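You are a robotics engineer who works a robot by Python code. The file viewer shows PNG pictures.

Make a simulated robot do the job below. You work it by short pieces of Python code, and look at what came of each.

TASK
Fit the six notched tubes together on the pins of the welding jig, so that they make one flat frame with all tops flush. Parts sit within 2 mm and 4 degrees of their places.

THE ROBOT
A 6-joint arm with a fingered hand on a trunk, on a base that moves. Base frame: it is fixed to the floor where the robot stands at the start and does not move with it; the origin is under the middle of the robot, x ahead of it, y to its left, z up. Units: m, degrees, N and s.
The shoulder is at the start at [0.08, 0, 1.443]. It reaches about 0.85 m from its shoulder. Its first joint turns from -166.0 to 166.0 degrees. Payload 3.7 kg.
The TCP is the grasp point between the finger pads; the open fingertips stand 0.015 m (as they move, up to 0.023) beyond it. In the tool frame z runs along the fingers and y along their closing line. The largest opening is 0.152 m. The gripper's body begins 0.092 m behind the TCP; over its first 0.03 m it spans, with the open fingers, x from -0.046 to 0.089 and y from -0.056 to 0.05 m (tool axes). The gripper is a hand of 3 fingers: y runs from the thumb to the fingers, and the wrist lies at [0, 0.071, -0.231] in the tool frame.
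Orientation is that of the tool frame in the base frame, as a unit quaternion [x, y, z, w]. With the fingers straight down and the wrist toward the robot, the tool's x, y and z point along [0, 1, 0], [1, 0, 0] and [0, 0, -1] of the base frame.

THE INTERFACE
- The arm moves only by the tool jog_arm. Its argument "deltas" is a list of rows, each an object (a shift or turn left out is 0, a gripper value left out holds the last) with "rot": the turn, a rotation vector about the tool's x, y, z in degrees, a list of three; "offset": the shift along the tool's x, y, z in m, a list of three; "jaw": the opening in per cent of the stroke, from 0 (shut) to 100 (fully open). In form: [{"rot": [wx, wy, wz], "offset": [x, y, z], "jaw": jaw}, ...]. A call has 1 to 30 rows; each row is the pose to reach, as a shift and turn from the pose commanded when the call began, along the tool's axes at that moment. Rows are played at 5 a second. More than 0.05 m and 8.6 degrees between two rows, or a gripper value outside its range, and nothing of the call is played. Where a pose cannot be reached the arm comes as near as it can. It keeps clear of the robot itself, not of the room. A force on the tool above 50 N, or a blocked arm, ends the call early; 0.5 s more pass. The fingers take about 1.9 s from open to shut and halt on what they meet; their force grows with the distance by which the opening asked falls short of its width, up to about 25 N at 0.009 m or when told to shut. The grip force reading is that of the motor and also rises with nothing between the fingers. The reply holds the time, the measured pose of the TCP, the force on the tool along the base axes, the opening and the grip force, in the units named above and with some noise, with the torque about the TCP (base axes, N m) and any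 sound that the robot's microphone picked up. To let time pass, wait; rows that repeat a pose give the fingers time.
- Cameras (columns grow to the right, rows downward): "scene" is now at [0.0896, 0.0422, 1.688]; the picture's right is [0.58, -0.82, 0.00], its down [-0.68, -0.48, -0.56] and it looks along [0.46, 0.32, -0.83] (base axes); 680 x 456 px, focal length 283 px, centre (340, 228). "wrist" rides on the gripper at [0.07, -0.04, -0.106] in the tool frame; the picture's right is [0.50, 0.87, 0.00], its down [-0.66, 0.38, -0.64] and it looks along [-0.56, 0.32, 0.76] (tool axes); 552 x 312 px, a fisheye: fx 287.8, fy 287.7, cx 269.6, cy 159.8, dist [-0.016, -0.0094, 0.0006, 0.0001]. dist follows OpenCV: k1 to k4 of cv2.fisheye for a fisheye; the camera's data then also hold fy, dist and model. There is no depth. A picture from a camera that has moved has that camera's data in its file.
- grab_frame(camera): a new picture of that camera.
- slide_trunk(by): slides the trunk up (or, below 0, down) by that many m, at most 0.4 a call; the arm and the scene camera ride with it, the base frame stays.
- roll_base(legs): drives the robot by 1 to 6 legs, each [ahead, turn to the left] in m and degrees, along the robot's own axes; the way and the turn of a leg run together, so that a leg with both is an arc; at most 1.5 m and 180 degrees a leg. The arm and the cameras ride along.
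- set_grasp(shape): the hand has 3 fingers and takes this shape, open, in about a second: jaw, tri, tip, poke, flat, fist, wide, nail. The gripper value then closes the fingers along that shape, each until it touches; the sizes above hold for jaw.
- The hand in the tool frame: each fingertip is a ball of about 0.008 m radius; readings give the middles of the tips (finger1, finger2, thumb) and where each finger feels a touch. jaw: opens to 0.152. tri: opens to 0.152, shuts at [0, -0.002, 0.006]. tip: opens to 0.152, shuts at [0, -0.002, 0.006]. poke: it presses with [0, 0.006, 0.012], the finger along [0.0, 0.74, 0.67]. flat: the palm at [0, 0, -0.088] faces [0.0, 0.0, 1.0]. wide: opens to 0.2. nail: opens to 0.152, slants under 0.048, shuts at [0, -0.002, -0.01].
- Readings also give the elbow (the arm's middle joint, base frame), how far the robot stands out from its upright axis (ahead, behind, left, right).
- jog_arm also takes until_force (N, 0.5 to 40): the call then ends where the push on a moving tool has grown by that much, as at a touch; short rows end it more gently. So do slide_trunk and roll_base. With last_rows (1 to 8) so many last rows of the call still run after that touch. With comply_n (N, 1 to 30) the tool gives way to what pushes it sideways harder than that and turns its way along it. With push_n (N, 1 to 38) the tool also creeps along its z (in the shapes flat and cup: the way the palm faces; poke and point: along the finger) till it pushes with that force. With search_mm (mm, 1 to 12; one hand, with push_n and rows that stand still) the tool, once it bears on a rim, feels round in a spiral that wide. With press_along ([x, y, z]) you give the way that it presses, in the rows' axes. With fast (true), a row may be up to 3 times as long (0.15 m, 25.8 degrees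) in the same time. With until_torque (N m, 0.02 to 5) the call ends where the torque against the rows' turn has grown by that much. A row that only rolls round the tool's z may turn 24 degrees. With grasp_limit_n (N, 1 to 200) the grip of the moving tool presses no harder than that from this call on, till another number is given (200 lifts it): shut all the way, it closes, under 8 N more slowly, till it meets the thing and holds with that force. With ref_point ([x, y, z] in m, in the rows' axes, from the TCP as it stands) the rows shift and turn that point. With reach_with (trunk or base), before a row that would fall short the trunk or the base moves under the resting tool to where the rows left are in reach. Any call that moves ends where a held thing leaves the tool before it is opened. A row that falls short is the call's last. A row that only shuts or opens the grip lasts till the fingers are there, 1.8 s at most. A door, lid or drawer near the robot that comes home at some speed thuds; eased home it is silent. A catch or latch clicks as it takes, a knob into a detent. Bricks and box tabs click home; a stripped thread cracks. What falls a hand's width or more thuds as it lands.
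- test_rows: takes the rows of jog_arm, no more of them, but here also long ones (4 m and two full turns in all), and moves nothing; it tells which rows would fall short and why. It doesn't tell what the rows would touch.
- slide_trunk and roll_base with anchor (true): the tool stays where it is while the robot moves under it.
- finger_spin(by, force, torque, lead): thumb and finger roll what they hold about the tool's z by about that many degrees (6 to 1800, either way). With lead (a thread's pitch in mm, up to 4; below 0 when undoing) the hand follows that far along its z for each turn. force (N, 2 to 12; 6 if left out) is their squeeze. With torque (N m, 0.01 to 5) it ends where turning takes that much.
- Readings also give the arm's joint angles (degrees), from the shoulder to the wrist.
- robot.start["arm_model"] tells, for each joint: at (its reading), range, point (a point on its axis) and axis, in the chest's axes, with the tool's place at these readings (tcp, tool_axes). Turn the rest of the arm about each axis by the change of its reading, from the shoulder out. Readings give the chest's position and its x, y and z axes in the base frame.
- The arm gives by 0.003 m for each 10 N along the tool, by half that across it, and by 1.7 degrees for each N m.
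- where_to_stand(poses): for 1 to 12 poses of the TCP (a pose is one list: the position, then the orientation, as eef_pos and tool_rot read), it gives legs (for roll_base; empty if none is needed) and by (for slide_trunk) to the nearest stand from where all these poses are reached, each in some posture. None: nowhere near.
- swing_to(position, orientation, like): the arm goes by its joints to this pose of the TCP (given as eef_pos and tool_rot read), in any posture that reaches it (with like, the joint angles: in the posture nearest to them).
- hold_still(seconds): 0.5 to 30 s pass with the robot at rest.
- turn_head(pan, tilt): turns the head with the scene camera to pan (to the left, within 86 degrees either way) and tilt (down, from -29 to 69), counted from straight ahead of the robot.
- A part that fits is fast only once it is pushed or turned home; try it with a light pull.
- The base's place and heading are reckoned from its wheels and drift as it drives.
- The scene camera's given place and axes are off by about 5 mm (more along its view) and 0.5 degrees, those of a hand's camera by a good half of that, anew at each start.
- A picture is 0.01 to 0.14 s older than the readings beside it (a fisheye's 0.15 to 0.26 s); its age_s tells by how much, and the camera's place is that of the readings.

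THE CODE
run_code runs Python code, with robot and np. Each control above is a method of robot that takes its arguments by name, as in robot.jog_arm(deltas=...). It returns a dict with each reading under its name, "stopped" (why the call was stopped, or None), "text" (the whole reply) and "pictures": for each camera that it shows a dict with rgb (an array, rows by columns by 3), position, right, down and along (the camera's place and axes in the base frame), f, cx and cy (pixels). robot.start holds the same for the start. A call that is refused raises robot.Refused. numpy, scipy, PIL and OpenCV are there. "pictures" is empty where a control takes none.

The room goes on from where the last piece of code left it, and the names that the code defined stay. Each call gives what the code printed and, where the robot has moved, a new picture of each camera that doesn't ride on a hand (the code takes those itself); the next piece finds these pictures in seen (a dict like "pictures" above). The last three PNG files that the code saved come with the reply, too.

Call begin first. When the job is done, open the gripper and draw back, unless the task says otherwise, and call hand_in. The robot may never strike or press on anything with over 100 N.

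Request:
begin()

```text
The code runs in /workdir/runs/start0.
time_s: 0.0
eef_pos: [0.116, 0.4259, 0.9867]
tool_rot: [0.707, 0.707, 0.001, -0.001]
contact_force: [0.8, 0.2, -0.2]
wrist_torque: [0.02, -0.02, -0.02]
finger_gap: 0.1518
grasp_force: 0.1
shape: jaw
fingertips: [[0.0728, 0.0425, 0.0063], [-0.073, 0.0423, 0.0061], [-0.0004, -0.084, 0.0063]]
joint angles: [-76.0, 26.5, 0.0, 85.1, 43.6, -115.2, 94.2]
elbow: [0.1239, 0.1761, 1.1549]
trunk travel left (down, up): [-0.803, 0.037]
robot x, y, heading: [0.0041, 0.0004, -0.1]
stands out: [0.268, 0.268, 0.523, 0.304]
chest position: [-0.0001, -0.0005, 1.4425]
chest axes: [[1.0, 0.0, 0.0], [0.0, 1.0, -0.0001], [0.0, 0.0001, 1.0]]
head pan, tilt: [35.1, 56.1]
at 0 s; pictures: scene
```

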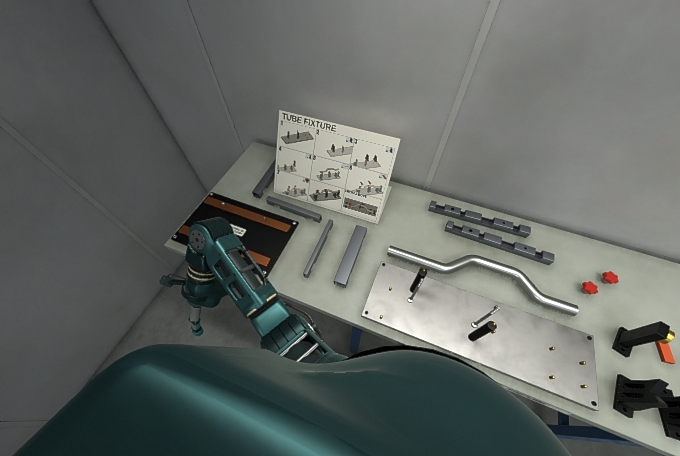

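```python
import json, os
from PIL import Image
s=robot.start
for k,v in s.items():
    if k!='pictures': print(k, v)
p=s['pictures']['scene']
print({k:v for k,v in p.items() if k!='rgb'})
im=Image.fromarray(p['rgb']); im.crop((150,90,450,330)).resize((1500,1200),Image.LANCZOS).save('a.png')
r=robot.grab_frame(camera='wrist')
print(r['text'])
p=r['pictures']['wrist']; print({k:v for k,v in p.items() if k!='rgb'})
Image.fromarray(p['rgb']).resize((1104,624),Image.LANCZOS).save('b.png')
```

```text
stopped None
text time_s: 0.0
eef_pos: [0.116, 0.4259, 0.9867]
tool_rot: [0.707, 0.707, 0.001, -0.001]
contact_force: [0.8, 0.2, -0.2]
wrist_torque: [0.02, -0.02, -0.02]
finger_gap: 0.1518
grasp_force: 0.1
shape: jaw
fingertips: [[0.0728, 0.0425, 0.0063], [-0.073, 0.0423, 0.0061], [-0.0004, -0.084, 0.0063]]
joint angles: [-76.0, 26.5, 0.0, 85.1, 43.6, -115.2, 94.2]
elbow: [0.1239, 0.1761, 1.1549]
trunk travel left (down, up): [-0.803, 0.037]
robot x, y, heading: [0.0041, 0.0004, -0.1]
stands out: [0.268, 0.268, 0.523, 0.304]
chest position: [-0.0001, -0.0005, 1.4425]
chest axes: [[1.0, 0.0, 0.0], [0.0, 1.0, -0.0001], [0.0, 0.0001, 1.0]]
head pan, tilt: [35.1, 56.1]
time_s 0.0
eef_pos [0.116, 0.4259, 0.9867]
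tool_rot [0.707, 0.707, 0.001, -0.001]
contact_force [0.8, 0.2, -0.2]
wrist_torque [0.02, -0.02, -0.02]
finger_gap 0.1518
grasp_force 0.1
shape jaw
fingertips [[0.0728, 0.0425, 0.0063], [-0.073, 0.0423, 0.0061], [-0.0004, -0.084, 0.0063]]
joint angles [-76.0, 26.5, 0.0, 85.1, 43.6, -115.2, 94.2]
elbow [0.1239, 0.1761, 1.1549]
trunk travel left (down, up) [-0.803, 0.037]
robot x, y, heading [0.0041, 0.0004, -0.1]
stands out [0.268, 0.268, 0.523, 0.304]
chest position [-0.0001, -0.0005, 1.4425]
chest axes [[1.0, 0.0, 0.0], [0.0, 1.0, -0.0001], [0.0, 0.0001, 1.0]]
head pan, tilt [35.1, 56.1]
arm_model {'at': [-76.01, 26.54, 0.0, 85.12, 43.59, -115.17, 94.15], 'range': [[-164.0, 164.0], [-66.0, 124.0], [0.0, 0.0], [2.0, 147.0], [-164.0, 164.0], [-115.0, 55.0], [-172.0, 172.0]], 'point': [[0.08, -0.0002, 0.0983], [0.08, -0.0002, 0.0001], [0.0911, 0.0442, -0.0915], [0.1245, 0.1782, -0.2896], [0.1464, 0.2663, -0.2913], [0.1864, 0.4268, -0.2256], [0.1414, 0.427, -0.2792]], 'axis': [[0.0, 0.0001, -1.0], [0.9704, -0.2417, -0.0001], [0.0, 0.0, 0.0], [0.9704, -0.2417, -0.0001], [0.2246, 0.9018, 0.3692], [0.7643, 0.0719, -0.6408], [-0.6426, 0.0022, -0.7662]], 'slides': [False, False, False, False, False, False, False], 'tcp': [0.1157, 0.4272, -0.4562], 'tool_axes': [[0.0017, 1.0, 0.0014], [1.0, -0.0017, 0.0003], [0.0003, 0.0014, -1.0]]}
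{'position': array([0.0896, 0.0422, 1.688 ]), 'right': array([ 5.756e-01, -8.177e-01,  1.000e-04]), 'down': array([-0.6788, -0.4779, -0.5576]), 'along': array([ 0.456 ,  0.3209, -0.8301]), 'f': 282.9, 'cx': 340.0, 'cy': 228.0, 'age_s': 0.057}
taken
{'position': array([0.0762, 0.4966, 1.0937]), 'right': array([0.8665, 0.4991, 0.0009]), 'down': array([ 0.3818, -0.664 ,  0.6429]), 'along': array([ 0.3214, -0.5567, -0.766 ]), 'f': 287.8, 'cx': 269.6, 'cy': 159.8, 'fy': 287.7, 'dist': array([-0.016 , -0.0094,  0.0006,  0.0001]), 'model': 'fisheye', 'age_s': 0.167}
at 0 s; pictures: a.png, b.png
```

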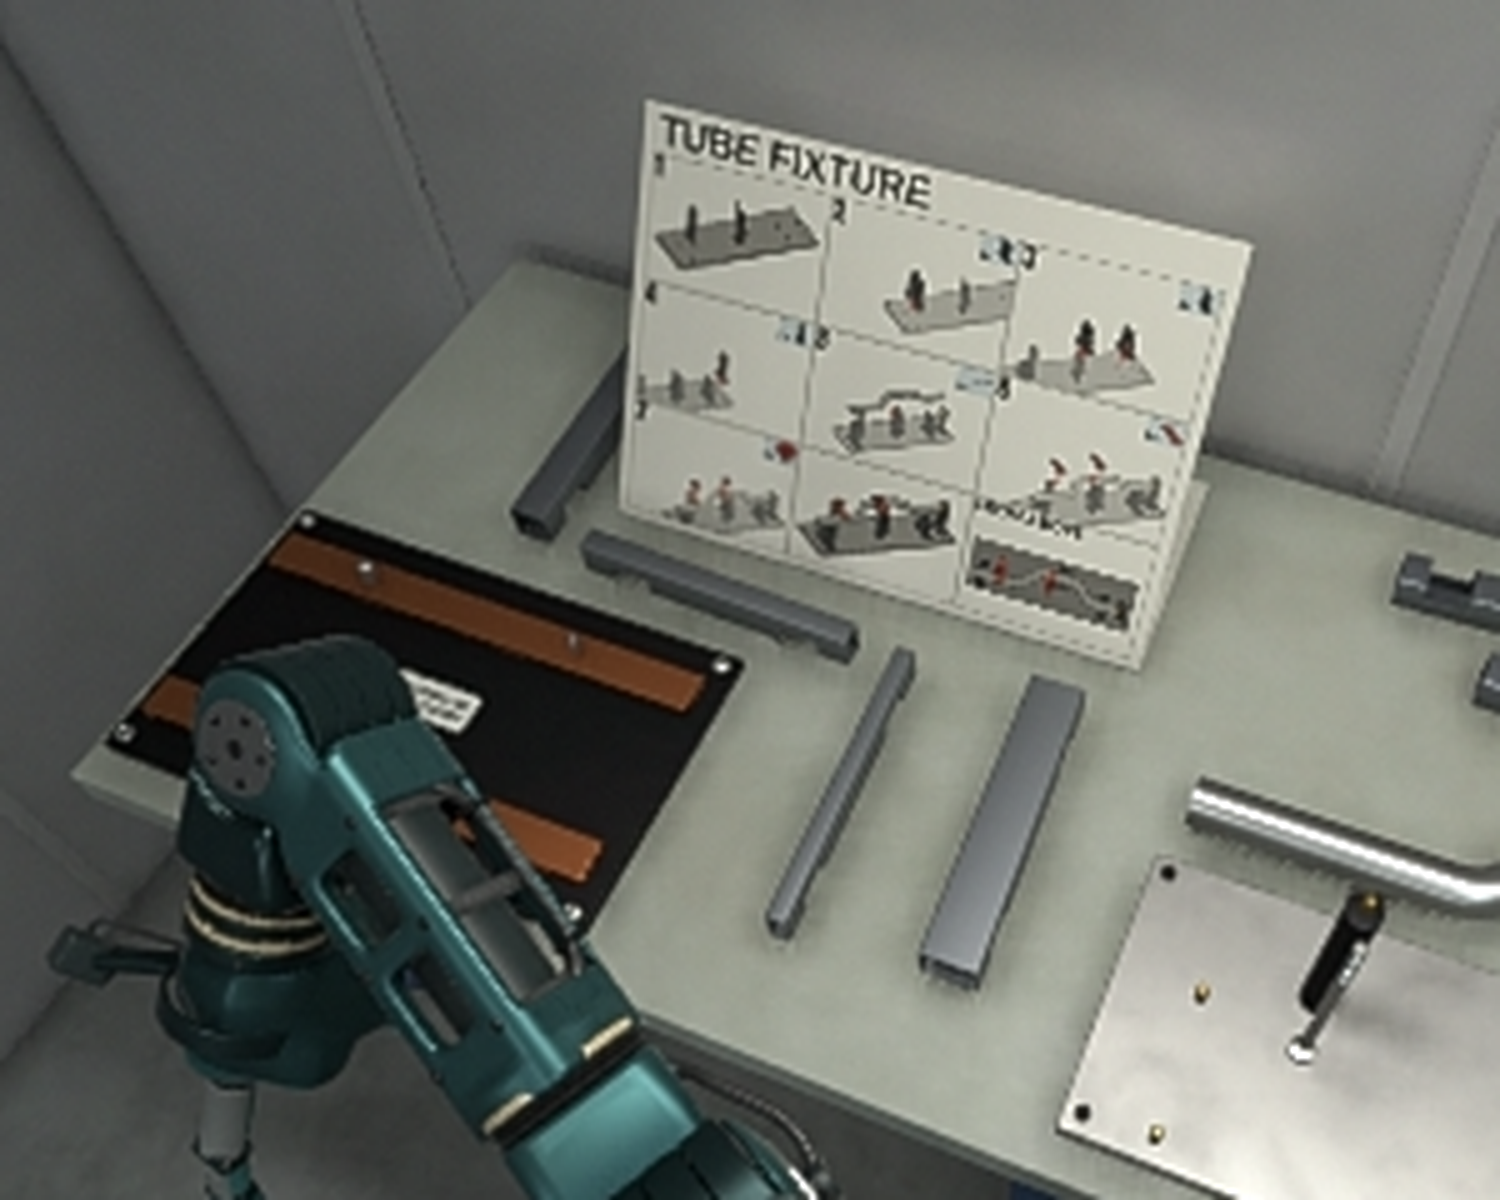

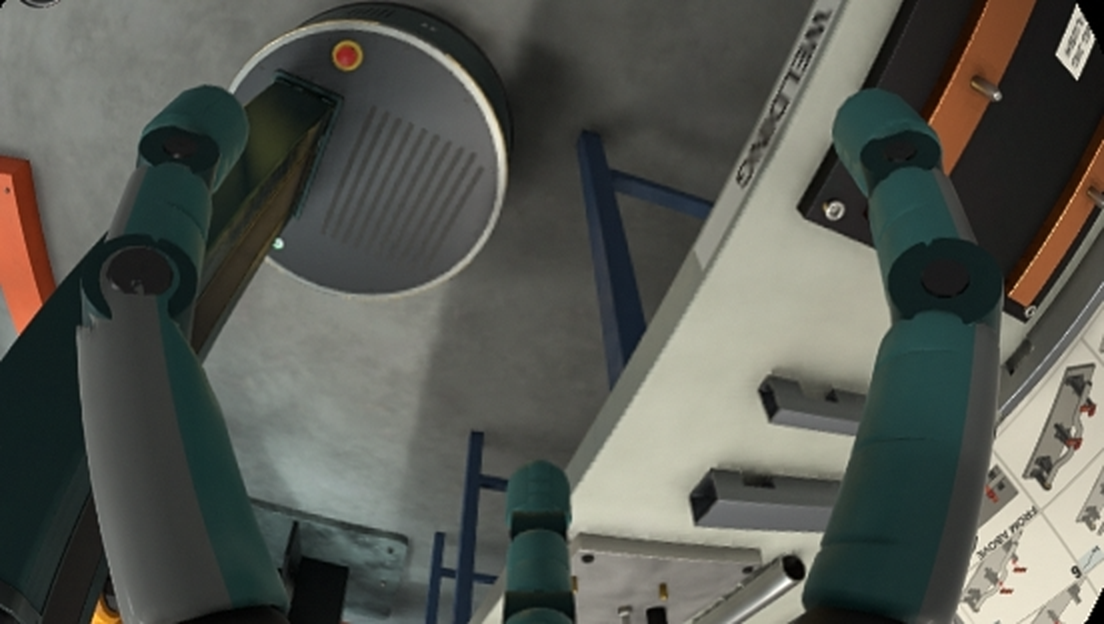

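```python
def up(p,box=None,s=3,name='a.png'):
    im=Image.fromarray(p['rgb'] if isinstance(p,dict) else p)
    if box: im=im.crop(box)
    im.resize((int(im.width*s),int(im.height*s)),Image.LANCZOS).save(name)
r=robot.turn_head(pan=0,tilt=50); print(r['text'])
P0=robot.grab_frame(camera='scene')['pictures']['scene']
up(P0,s=2.4,name='a.png')
r=robot.turn_head(pan=-45,tilt=45)
P1=robot.grab_frame(camera='scene')['pictures']['scene']
up(P1,s=2,name='b.png')
r=robot.turn_head(pan=70,tilt=45)
P2=robot.grab_frame(camera='scene')['pictures']['scene']
up(P2,s=2,name='c.png')
```

```text
time_s: 1.4
eef_pos: [0.116, 0.4259, 0.9867]
tool_rot: [0.707, 0.707, 0.001, -0.001]
contact_force: [-0.4, -0.4, 0.4]
wrist_torque: [0.03, -0.02, 0.01]
finger_gap: 0.1518
grasp_force: 0.0
shape: jaw
fingertips: [[0.0728, 0.0425, 0.0063], [-0.073, 0.0423, 0.0061], [-0.0004, -0.084, 0.0063]]
joint angles: [-76.0, 26.5, 0.0, 85.1, 43.6, -115.2, 94.2]
elbow: [0.1239, 0.1761, 1.1549]
trunk travel left (down, up): [-0.803, 0.037]
robot x, y, heading: [0.0041, 0.0004, -0.1]
stands out: [0.268, 0.268, 0.523, 0.304]
chest position: [-0.0001, -0.0004, 1.4425]
chest axes: [[1.0, 0.0, 0.0], [0.0, 1.0, -0.0002], [0.0, 0.0002, 1.0]]
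head pan, tilt: [0.1, 50.1]
at 5 s; pictures: scene, a.png, b.png, c.png
```

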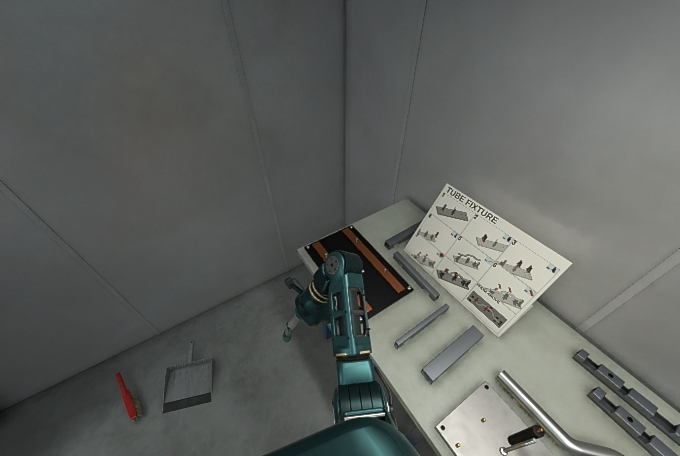

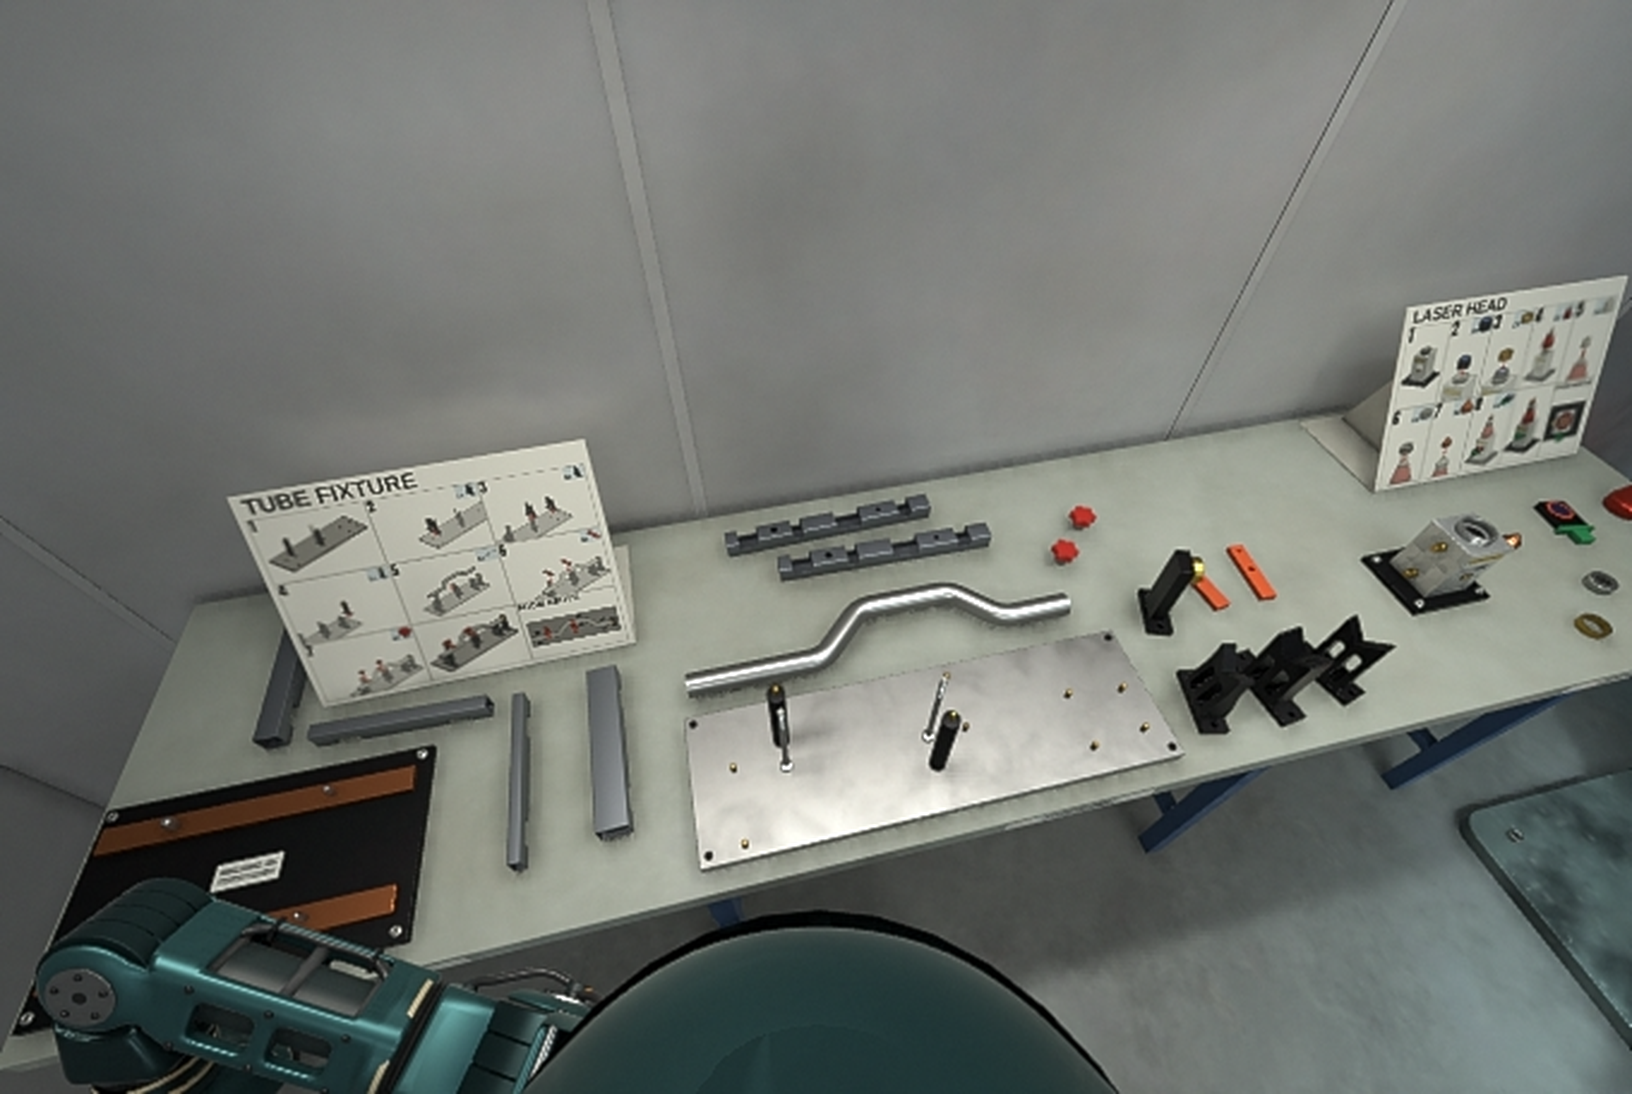

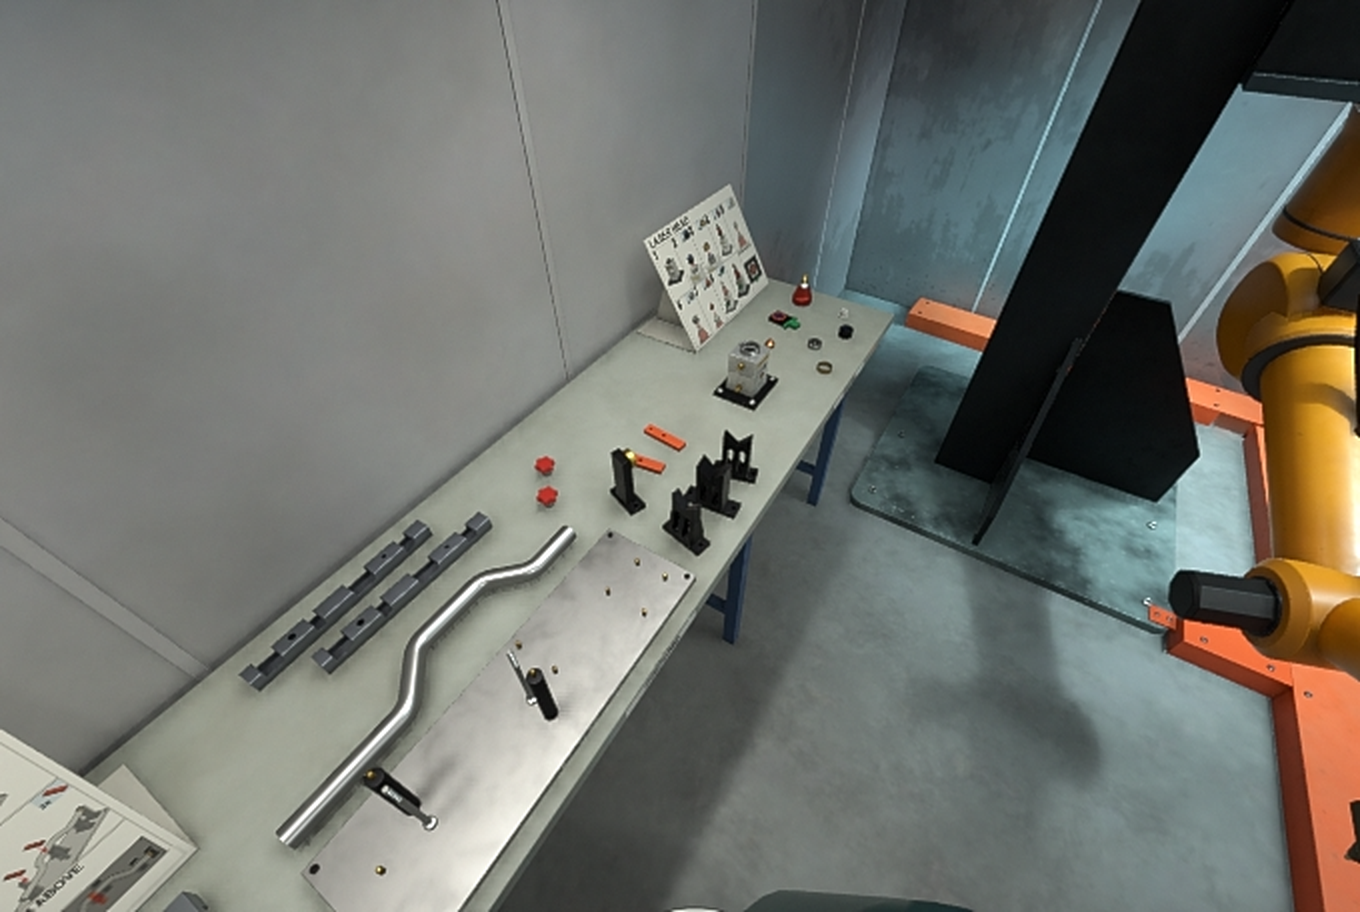

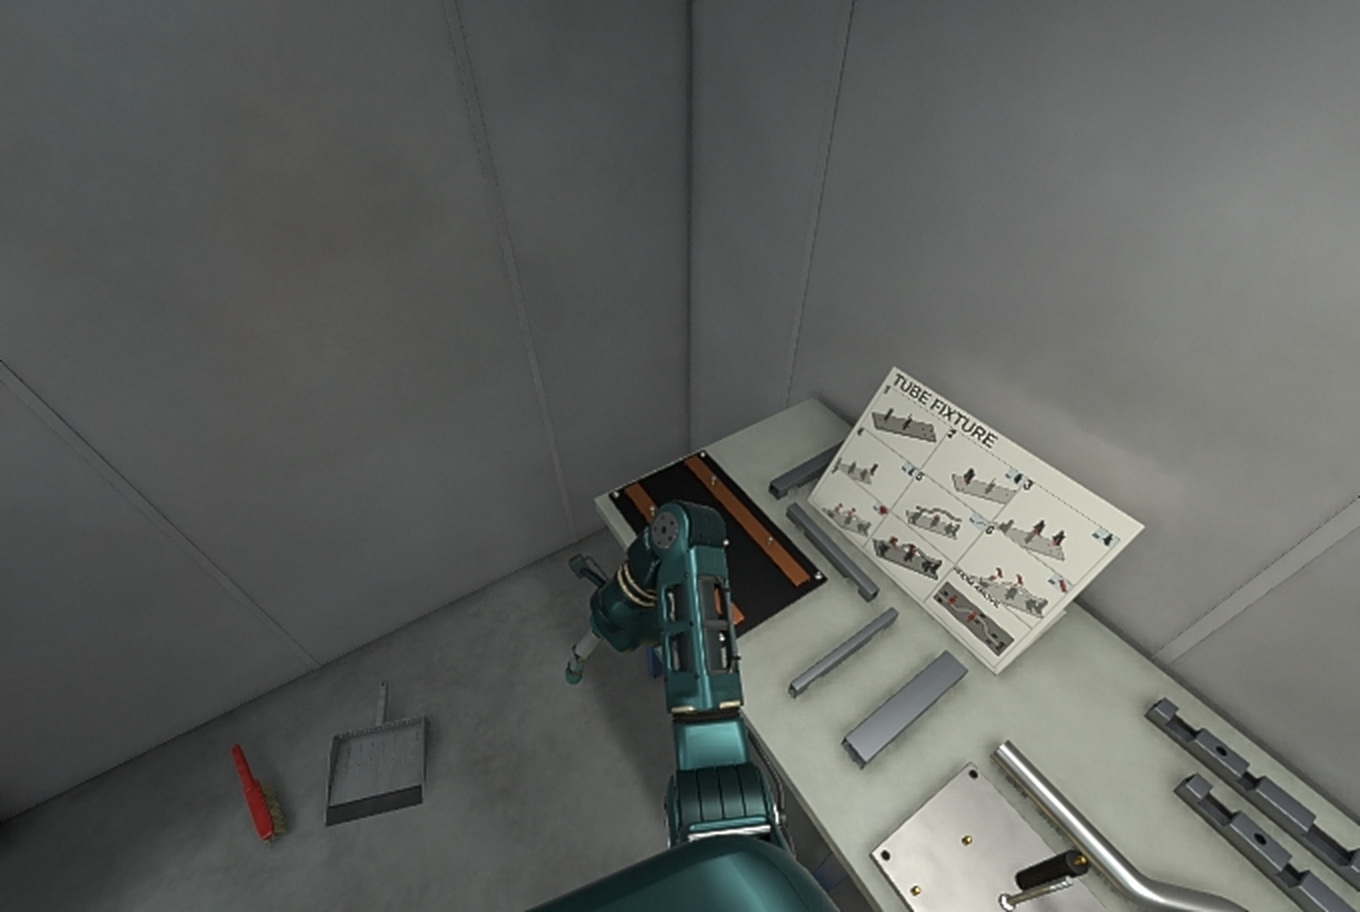

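```python
import cv2
from scipy.spatial.transform import Rotation as Rot
from scipy.optimize import least_squares
def camR(p): return np.array([p['right'],p['down'],p['along']]).T
def ray(p,u,v):
    if p.get('model')=='fisheye':
        x=(u-p['cx'])/p['f']; y=(v-p['cy'])/p['fy']; td=np.hypot(x,y); t=td; k=p['dist']
        for i in range(20): t=td/(1+k[0]*t**2+k[1]*t**4+k[2]*t**6+k[3]*t**8)
        d=np.array([np.sin(t)*x/max(td,1e-9),np.sin(t)*y/max(td,1e-9),np.cos(t)])
    else:
        d=np.array([(u-p['cx'])/p['f'],(v-p['cy'])/p['f'],1.]); d/=np.linalg.norm(d)
    return camR(p)@d
def proj(p,X):
    X=np.asarray(X,float); c=(X-p['position'])@camR(p)
    if p.get('model')=='fisheye':
        r=np.hypot(c[...,0],c[...,1]); t=np.arctan2(r,c[...,2]); k=p['dist']
        td=t*(1+k[0]*t**2+k[1]*t**4+k[2]*t**6+k[3]*t**8); r=np.maximum(r,1e-9)
        return np.stack([p['cx']+p['f']*td*c[...,0]/r,p['cy']+p['fy']*td*c[...,1]/r],-1)
    z=np.maximum(c[...,2],1e-6)
    return np.stack([p['cx']+p['f']*c[...,0]/z,p['cy']+p['f']*c[...,1]/z],-1)
def onz(p,u,v,z):
    d=ray(p,u,v); return p['position']+d*(z-p['position'][2])/d[2]
def tri(obs):
    A=np.zeros((3,3));b=np.zeros(3)
    for p,u,v in obs:
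        d=ray(p,u,v);M=np.eye(3)-np.outer(d,d);A+=M;b+=M@p['position']
    X=np.linalg.solve(A,b)
    return X,[np.round(proj(p,X)-[u,v],1) for p,u,v in obs]
S0=robot.start['pictures']['scene']; W0=robot.grab_frame(camera='wrist')['pictures']['wrist']
print(tri([(S0,264.6,272.6),(W0,416.5,105)]))
print(tri([(S0,294.2,223),(W0,515.5,156)]))
print(tri([(S0,366.4,312.6),(W0,293.5,279)]))
def ortho(p,z,x0,x1,y0,y1,res=0.001):
    # picture: up = +x, left = +y
    xs=np.arange(x1,x0,-res); ys=np.arange(y1,y0,-res)
    G=np.stack([*np.meshgrid(xs,ys,indexing='ij'),np.full((len(xs),len(ys)),z)],-1)
    uv=proj(p,G).astype(np.float32)
    return cv2.remap(p['rgb'],uv[...,0],uv[...,1],cv2.INTER_CUBIC)
from PIL import ImageDraw
def orthog(p,z,x0,x1,y0,y1,res=0.001,step=0.1,name='a.png'):
    im=Image.fromarray(ortho(p,z,x0,x1,y0,y1,res)); d=ImageDraw.Draw(im)
    for x in np.arange(np.ceil(x0/step)*step,x1,step):
        v=(x1-x)/res; d.line([(0,v),(12,v)],fill='yellow'); d.text((14,v-5),'%.3f'%x,fill='yellow')
        for y in np.arange(np.ceil(y0/step)*step,y1,step):
            u=(y1-y)/res; d.line([(u-3,v),(u+3,v)],fill='red'); d.line([(u,v-3),(u,v+3)],fill='red')
    for y in np.arange(np.ceil(y0/step)*step,y1,step):
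        u=(y1-y)/res; d.line([(u,0),(u,12)],fill='yellow'); d.text((u-10,14),'%.3f'%y,fill='yellow')
    if name: im.save(name)
    return im
```

```text
(array([0.26715601, 0.46212878, 0.85804302]), [array([-0. , -0.3]), array([-1. , -0.1])])
(array([0.46684817, 0.508084  , 0.86543519]), [array([-0.4, -0.7]), array([-1.6,  0.1])])
(array([0.3393269 , 0.1248732 , 0.87186715]), [array([-0.1,  0.5]), array([0.8, 0.2])])
at 5 s; pictures: none, as the robot has not moved
```

```python
orthog(P0,0.865,0.0,1.0,-0.7,1.0,name='a.png')
orthog(S0,0.865,0.0,1.0,-0.7,1.0,name='b.png')
```

```text
at 5 s; pictures: a.png, b.png
```

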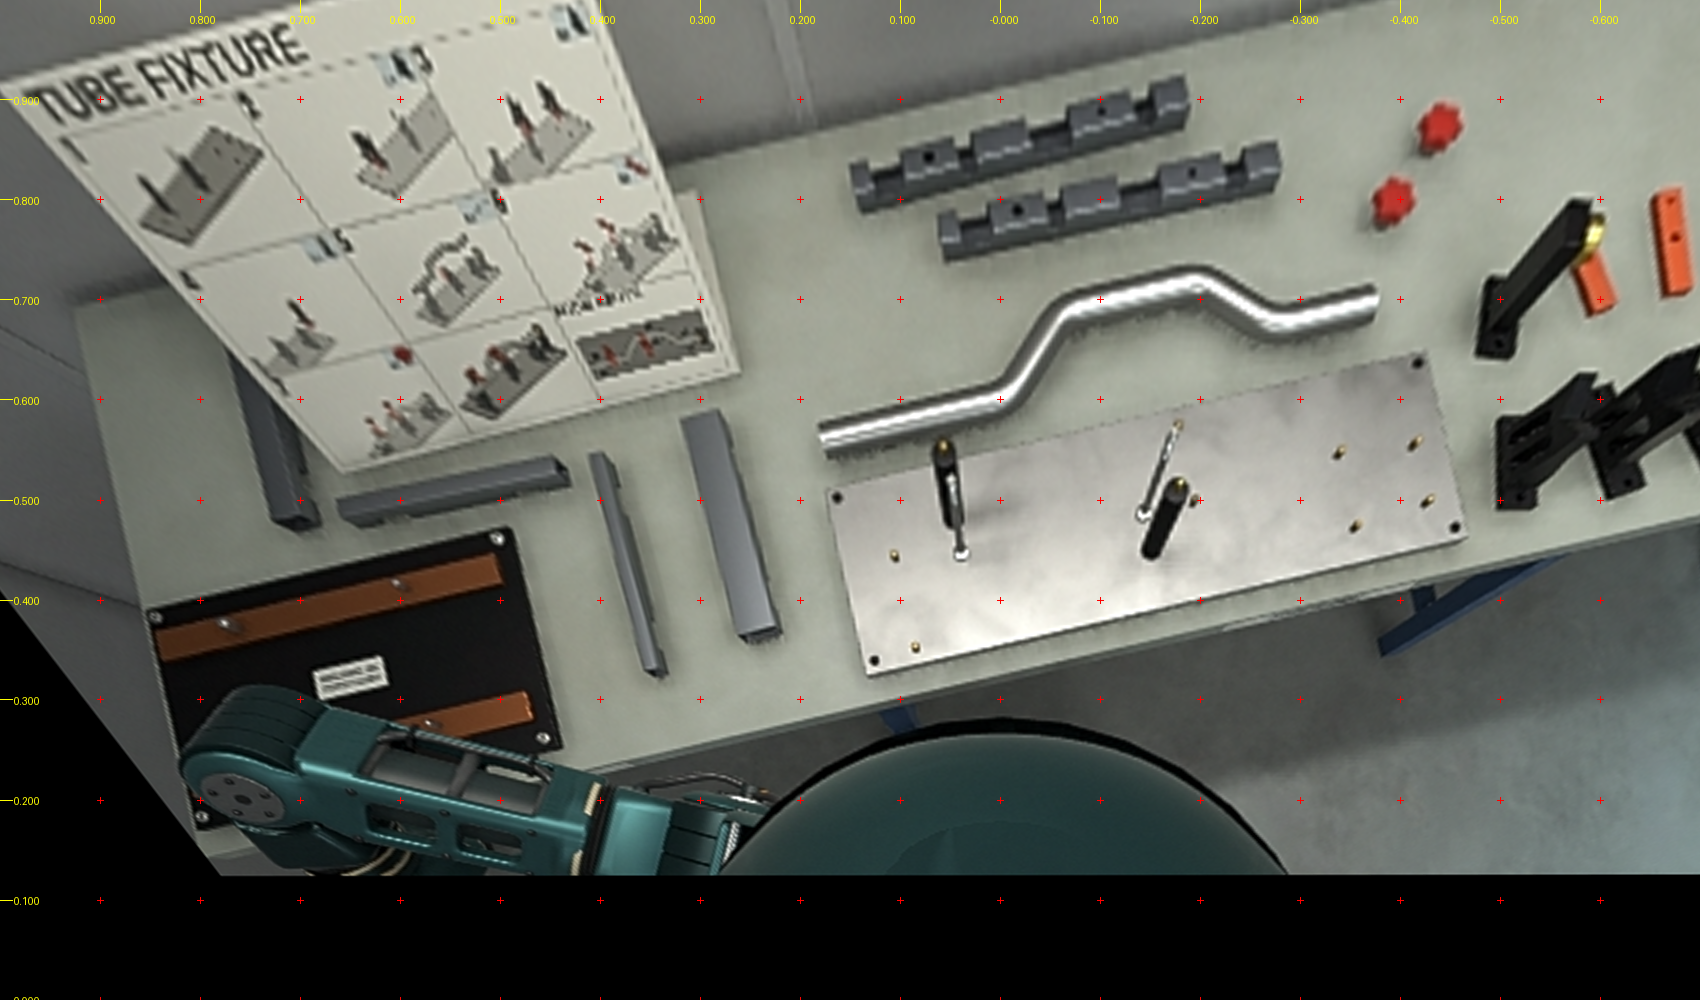

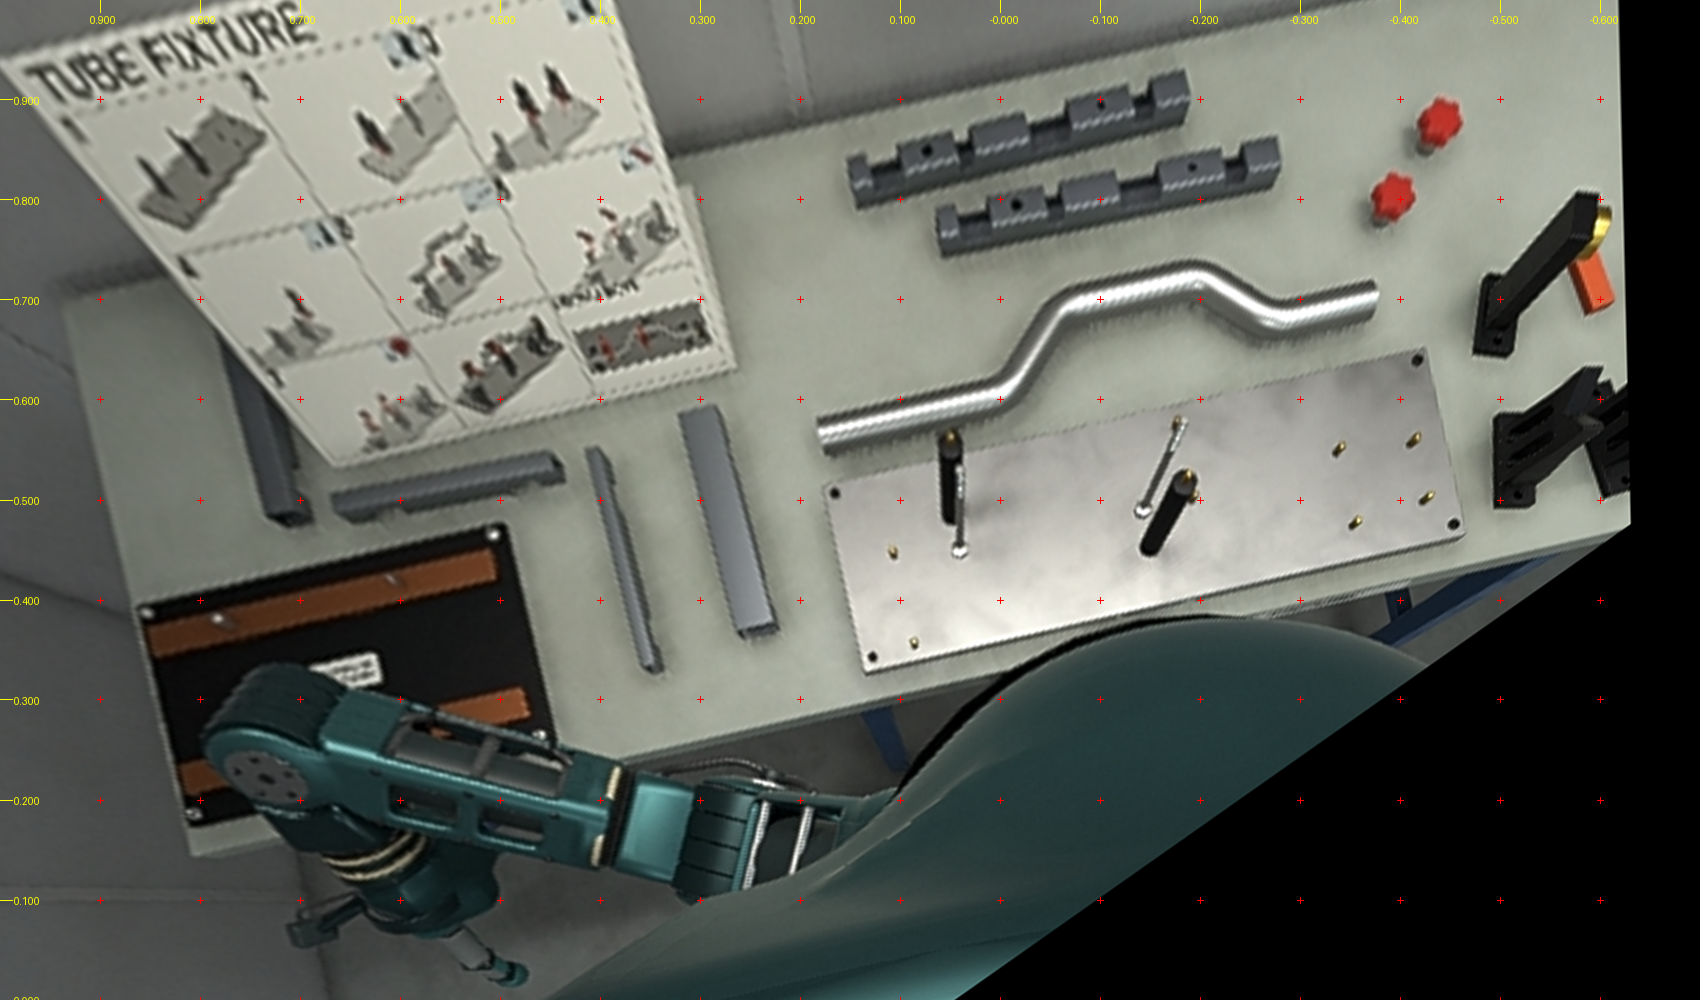

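```python
import time
AM=robot.start['arm_model']
q0=np.array(AM['at']); QR=np.array(AM['range']); JP=np.array(AM['point']); JA=np.array(AM['axis'])
def fk(q,pts=False):
    R=np.eye(3); t=np.zeros(3); P=[]
    for i in range(7):
        P.append(R@JP[i]+t)
        if i==2: continue
        a=JA[i]/np.linalg.norm(JA[i]); Ri=Rot.from_rotvec(a*np.radians(q[i]-q0[i])).as_matrix()
        ti=JP[i]-Ri@JP[i]
        t=R@ti+t; R=R@Ri
    p=R@np.array(AM['tcp'])+t; Rt=R@np.array(AM['tool_axes']).T
    return (p,Rt,np.array(P)) if pts else (p,Rt)
print(fk(q0))
print(fk(np.array([0,0,0,0,0,0,0]),True))
idx=[0,1,3,4,5,6]
def ik(p,R,qs):
    def f(x):
        q=np.zeros(7); q[idx]=x; pp,RR=fk(q)
        return np.r_[(pp-p)*1000,Rot.from_matrix(RR@R.T).as_rotvec()*200]
    lo=QR[idx,0];hi=QR[idx,1]
    s=least_squares(f,np.clip(np.array(qs)[idx],lo+.01,hi-.01),bounds=(lo,hi),max_nfev=60)
    q=np.zeros(7);q[idx]=s.x
    return q,np.linalg.norm(s.fun)
def Rdown(yaw):
    # tool y points along heading yaw (deg), z down
    c,s=np.cos(np.radians(yaw)),np.sin(np.radians(yaw))
    y=np.array([c,s,0]);z=np.array([0,0,-1.]);x=np.cross(y,z)
    return np.array([x,y,z]).T
print(Rdown(0))
rng=np.random.default_rng(0)
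def allik(p,R,n=10):
    out=[]
    for i in range(n):
        qs=QR[:,0]+rng.random(7)*(QR[:,1]-QR[:,0]); qs[0]=-np.degrees(np.arctan2(p[1],p[0]-0.08)); qs[1]=40; qs[3]=70
        q,e=ik(p,R,qs)
        if e<1 and not any(np.abs(q-o).max()<2 for o in out): out.append(q)
    return out
for yaw in [0,90,180,-90]:
  for d in [0.35,0.5,0.6,0.7]:
    for dz in [-0.55,-0.4]:
        print(yaw,d,dz,[np.round(q).astype(int).tolist() for q in allik(np.array([d,0,dz]),Rdown(yaw),5)])
```

```text
(array([ 0.1157,  0.4272, -0.4562]), array([[ 1.7e-03,  1.0e+00,  3.0e-04],
       [ 1.0e+00, -1.7e-03,  1.4e-03],
       [ 1.4e-03,  3.0e-04, -1.0e+00]]))
(array([ 1.74040769e-01, -1.67193771e-04, -8.25059634e-01]), array([[-2.09163965e-04,  7.65942790e-01,  6.42908897e-01],
       [ 1.00000240e+00,  9.05921227e-05,  2.18420689e-04],
       [ 1.08934652e-04,  6.42911047e-01, -7.65943962e-01]]), array([[ 8.00000000e-02, -2.00000000e-04,  9.83000000e-02],
       [ 7.99904713e-02, -1.92554010e-04,  1.00000745e-04],
       [ 7.99953069e-02, -2.23667276e-04, -1.02296918e-01],
       [ 1.15003813e-01, -2.22714492e-04, -3.41231165e-01],
       [ 7.99085724e-02, -1.68468230e-04, -4.24971425e-01],
       [ 7.99206001e-02, -1.54263166e-04, -6.02951030e-01],
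       [ 7.99762049e-02, -1.11950279e-04, -6.72936708e-01]]))
[[-0.  1.  0.]
 [ 1.  0.  0.]
 [ 0.  0. -1.]]
0 0.35 -0.55 []
0 0.35 -0.4 []
0 0.5 -0.55 []
0 0.5 -0.4 []
0 0.6 -0.55 []
0 0.6 -0.4 []
0 0.7 -0.55 []
0 0.7 -0.4 []
90 0.35 -0.55 [[-15, -3, 0, 106, -41, -109, -87]]
90 0.35 -0.4 []
90 0.5 -0.55 [[-10, 22, 0, 72, -40, -99, -85]]
90 0.5 -0.4 []
90 0.6 -0.55 []
90 0.6 -0.4 [[-8, 45, 0, 63, -42, -109, -96]]
90 0.7 -0.55 []
90 0.7 -0.4 []
180 0.35 -0.55 []
180 0.35 -0.4 []
180 0.5 -0.55 []
180 0.5 -0.4 []
180 0.6 -0.55 []
180 0.6 -0.4 []
180 0.7 -0.55 []
180 0.7 -0.4 []
-90 0.35 -0.55 [[15, -3, 0, 106, 41, -109, 87]]
-90 0.35 -0.4 []
-90 0.5 -0.55 [[10, 22, 0, 71, 40, -99, 85]]
-90 0.5 -0.4 []
-90 0.6 -0.55 []
-90 0.6 -0.4 [[8, 45, 0, 63, 42, -109, 96]]
-90 0.7 -0.55 []
-90 0.7 -0.4 []
at 5 s; pictures: none, as the robot has not moved
```

```python
JAn=JA/np.maximum(np.linalg.norm(JA,axis=1,keepdims=True),1e-9)
TA=np.array(AM['tool_axes']).T; U_,_,Vt_=np.linalg.svd(TA); TA=U_@Vt_
def rod(a,th):
    K=np.array([[0,-a[2],a[1]],[a[2],0,-a[0]],[-a[1],a[0],0]]); return np.eye(3)+np.sin(th)*K+(1-np.cos(th))*K@K
def fkj(q):
    R=np.eye(3); t=np.zeros(3); P=[];A=[]
    for i in idx:
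        P.append(R@JP[i]+t); A.append(R@JAn[i])
        Ri=rod(JAn[i],np.radians(q[i]-q0[i])); t=R@(JP[i]-Ri@JP[i])+t; R=R@Ri
    p=R@np.array(AM['tcp'])+t; P=np.array(P);A=np.array(A)
    J=np.r_[np.cross(A,p-P).T,A.T*0.2]
    return p,R@TA,J
def ik(p,R,qs,it=40):
    q=np.array(qs,float); q[2]=0
    for k in range(it):
        pp,RR,J=fkj(q); e=np.r_[p-pp,Rot.from_matrix(R@RR.T).as_rotvec()*0.2]
        if np.linalg.norm(e)<1e-4: break
        d=np.degrees(np.linalg.solve(J.T@J+1e-4*np.eye(6),J.T@e)); d*=min(1,25/np.abs(d).max())
        q[idx]=np.clip(q[idx]+d,QR[idx,0],QR[idx,1])
    return q,np.linalg.norm(e)*1000
def allik(p,R):
    out=[]
    for j5,j6,j7 in [(40,-80,90),(-40,-80,-90),(10,-50,160),(-10,-50,-160),(0,-100,0),(140,30,0),(-140,30,0),(0,30,160),(0,30,-160)]:
        qs=[-np.degrees(np.arctan2(p[1],p[0]-0.08)),25,0,70,j5,j6,j7]
        q,e=ik(p,R,qs)
        if e<1 and not any(np.abs(q-o).max()<2 for o in out): out.append(q)
    return out
for dz in [-0.6,-0.5,-0.4,-0.3]:
  print('dz',dz)
  for d in [0.3,0.4,0.5,0.6,0.7]:
    s=''
    for yaw in [0,30,60,90,120,150,165,180]:
        a=allik(np.array([d,0,dz]),Rdown(yaw))
        s+=' | %d: '%yaw+(' '.join('%d,%d,%d'%tuple(q[4:]) for q in a) if a else '-')
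    print(d,s)
```

```text
dz -0.6
0.3  | 0: - | 30: - | 60: - | 90: -38,-102,-77 | 120: -39,-82,-99 | 150: -29,-60,-129 | 165: -17,-51,-151 162,51,28 | 180: -
0.4  | 0: - | 30: - | 60: -32,-113,-56 | 90: -39,-98,-80 | 120: -38,-79,-104 | 150: -26,-61,-135 | 165: -15,-54,-156 | 180: -
0.5  | 0: - | 30: -16,-96,-22 | 60: -31,-100,-50 | 90: -39,-89,-77 | 120: -38,-73,-103 | 150: -26,-57,-136 | 165: -14,-51,-156 | 180: -
0.6  | 0: - | 30: - | 60: - | 90: - | 120: - | 150: -31,-44,-128 148,44,51 | 165: -17,-39,-152 162,39,27 | 180: -
0.7  | 0: - | 30: - | 60: - | 90: - | 120: - | 150: - | 165: - | 180: -
dz -0.5
0.3  | 0: - | 30: - | 60: - | 90: - | 120: -39,-100,-113 | 150: -26,-80,-140 | 165: -14,-72,-158 | 180: -
0.4  | 0: - | 30: - | 60: - | 90: -43,-114,-95 | 120: -38,-97,-118 | 150: -23,-81,-145 | 165: -12,-75,-161 | 180: -
0.5  | 0: - | 30: - | 60: - | 90: -41,-107,-92 | 120: -36,-91,-117 | 150: -22,-77,-145 | 165: -12,-72,-162 | 180: -
0.6  | 0: - | 30: - | 60: - | 90: -39,-92,-81 | 120: -37,-79,-111 | 150: -23,-67,-142 | 165: -12,-63,-160 | 180: -
0.7  | 0: - | 30: - | 60: - | 90: - | 120: - | 150: - | 165: - | 180: -
dz -0.4
0.3  | 0: - | 30: - | 60: - | 90: - | 120: - | 150: - | 165: - | 180: -
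0.4  | 0: - | 30: - | 60: - | 90: - | 120: -42,-114,-133 | 150: -23,-102,-154 | 165: -12,-99,-167 | 180: -
0.5  | 0: - | 30: - | 60: - | 90: - | 120: -38,-106,-129 | 150: -22,-95,-153 | 165: -11,-92,-166 | 180: -
0.6  | 0: - | 30: -18,-114,-28 | 60: - | 90: -42,-108,-96 | 120: -36,-95,-122 | 150: -21,-85,-150 | 165: -11,-82,-164 | 180: -
0.7  | 0: - | 30: - | 60: - | 90: - | 120: - | 150: -23,-65,-142 | 165: -12,-62,-161 | 180: -
dz -0.3
0.3  | 0: - | 30: - | 60: - | 90: - | 120: - | 150: - | 165: - | 180: -
0.4  | 0: - | 30: - | 60: - | 90: - | 120: - | 150: - | 165: - | 180: -
0.5  | 0: - | 30: - | 60: - | 90: - | 120: - | 150: -24,-113,-161 | 165: -12,-112,-170 | 180: -
0.6  | 0: - | 30: - | 60: - | 90: - | 120: -38,-108,-132 | 150: -21,-100,-156 | 165: -11,-98,-168 | 180: -
0.7  | 0: - | 30: - | 60: - | 90: - | 120: -36,-87,-118 | 150: -21,-81,-149 | 165: -10,-79,-164 | 180: -
at 5 s; pictures: none, as the robot has not moved
```

```python
LAST={'r':None}
def upd(r):
    if 'eef_pos' in r: LAST['r']=r
    return r
def pose(r=None):
    r=r or LAST['r']; return np.array(r['eef_pos'],float),Rot.from_quat(r['tool_rot']).as_matrix()
def yawof(R): return np.degrees(np.arctan2(R[1,1],R[0,1]))
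def brief(r=None):
    r=r or LAST['r']; p,R=pose(r)
    print('p',p.round(4),'yaw %.1f'%yawof(R),'z',R[:,2].round(3),'F',r['contact_force'],'T',r['wrist_torque'],'gap',r['finger_gap'],'gf',r['grasp_force'],'q',r['joint angles'],'stop',r['stopped'])
def rows_to(p1,R1,step=0.03,rstep=6,jaw=None,start=None):
    p,R=start or pose(); d=R.T@(np.asarray(p1)-p); w=np.degrees(Rot.from_matrix(R.T@R1).as_rotvec())
    n=max(1,int(np.ceil(max(np.linalg.norm(d)/step,np.linalg.norm(w)/rstep))))
    rows=[]
    for i in range(1,n+1):
        row={'offset':(d*i/n).tolist(),'rot':(w*i/n).tolist()}
        if jaw is not None: row['jaw']=float(jaw)
        rows.append(row)
    return rows
def move(p1,R1=None,step=0.03,rstep=6,jaw=None,hold=1,quiet=False,**kw):
    if R1 is None: R1=pose()[1]
    for k in range(6):
        rows=rows_to(p1,R1,step,rstep,jaw); more=len(rows)>28
        rows=rows[:28] if more else rows+[rows[-1]]*hold
        r=upd(robot.jog_arm(deltas=rows,**kw))
        if r['stopped'] or not more: break
    if not quiet: brief(r)
    return r
def test(p1,R1):
    rows=rows_to(p1,R1,0.04,8)
    if len(rows)>30: rows=rows_to(p1,R1,0.1,20)
    return robot.test_rows(deltas=rows)['text']
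def still(t=0.5): return upd(robot.hold_still(seconds=t))
PICS=[]
def snap(cam='wrist',t=0.5):
    r=still(t); p=robot.grab_frame(camera=cam)['pictures'][cam]; p=dict(p); p['tcp'],p['Rt']=pose(r); p['r']={k:v for k,v in r.items() if k!='pictures'}; p['cam']=cam
    PICS.append(p); p['id']=len(PICS)-1
    return p
r=still(); print(r.keys())
print(test([0.14,0.43,1.03],Rdown(-60)))
```

```text
dict_keys(['stopped', 'text', 'time_s', 'eef_pos', 'tool_rot', 'contact_force', 'mean force', 'wrist_torque', 'finger_gap', 'grasp_force', 'shape', 'fingertips', 'joint angles', 'elbow', 'trunk travel left (down, up)', 'robot x, y, heading', 'stands out', 'chest position', 'chest axes', 'head pan, tilt', 'pictures'])
every row is in reach
fingertips at the last pose, as now bent (base frame): [[0.224, 0.431, 1.024], [0.097, 0.359, 1.024], [0.098, 0.504, 1.024]]
at 6 s; pictures: scene
```

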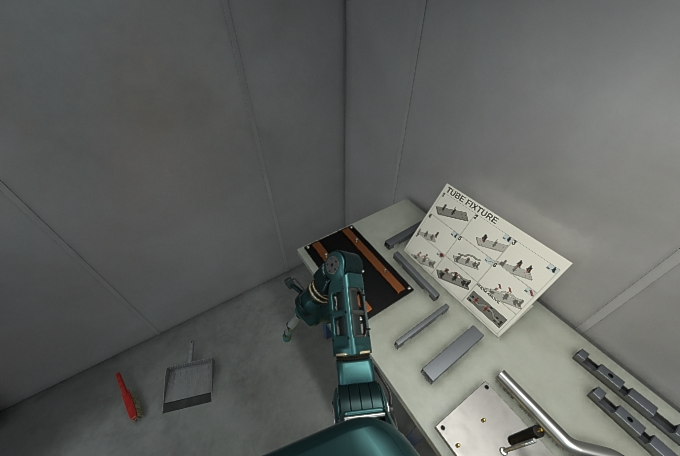

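```python
move([0.14,0.43,1.0],Rdown(-30))
move([0.16,0.43,1.03],Rdown(-60))
w=snap(); up(w,s=2.5,name='a.png')
move([0.36,0.28,1.03],Rdown(-90))
w=snap(); up(w,s=2.5,name='b.png')
upd(robot.turn_head(pan=60,tilt=55))
w=snap('scene'); up(w,(200,120,520,340),s=4.5,name='c.png')
```

```text
p [0.1384 0.4329 0.9977] yaw -30.1 z [-0.003 -0.002 -1.   ] F [-0.5, 0.5, 0.4] T [-0.01, 0.02, 0.0] gap 0.1518 gf 0.1 q [-73.0, 23.1, 0.0, 93.8, 40.1, -102.7, 117.4] stop None
p [0.1618 0.4279 1.033 ] yaw -60.1 z [-0.001  0.002 -1.   ] F [0.4, 0.2, 0.6] T [-0.02, 0.0, 0.0] gap 0.1518 gf 0.0 q [-72.4, 20.7, 0.0, 105.7, 28.5, -96.0, 143.2] stop None
p [0.3578 0.279  1.0301] yaw -90.3 z [ 0.004 -0.002 -1.   ] F [-0.1, -0.3, 0.1] T [0.04, 0.01, 0.01] gap 0.1518 gf 0.0 q [-37.1, 15.1, 0.0, 114.3, 31.1, -100.7, 141.2] stop None
at 14 s; pictures: scene, a.png, b.png, c.png
```

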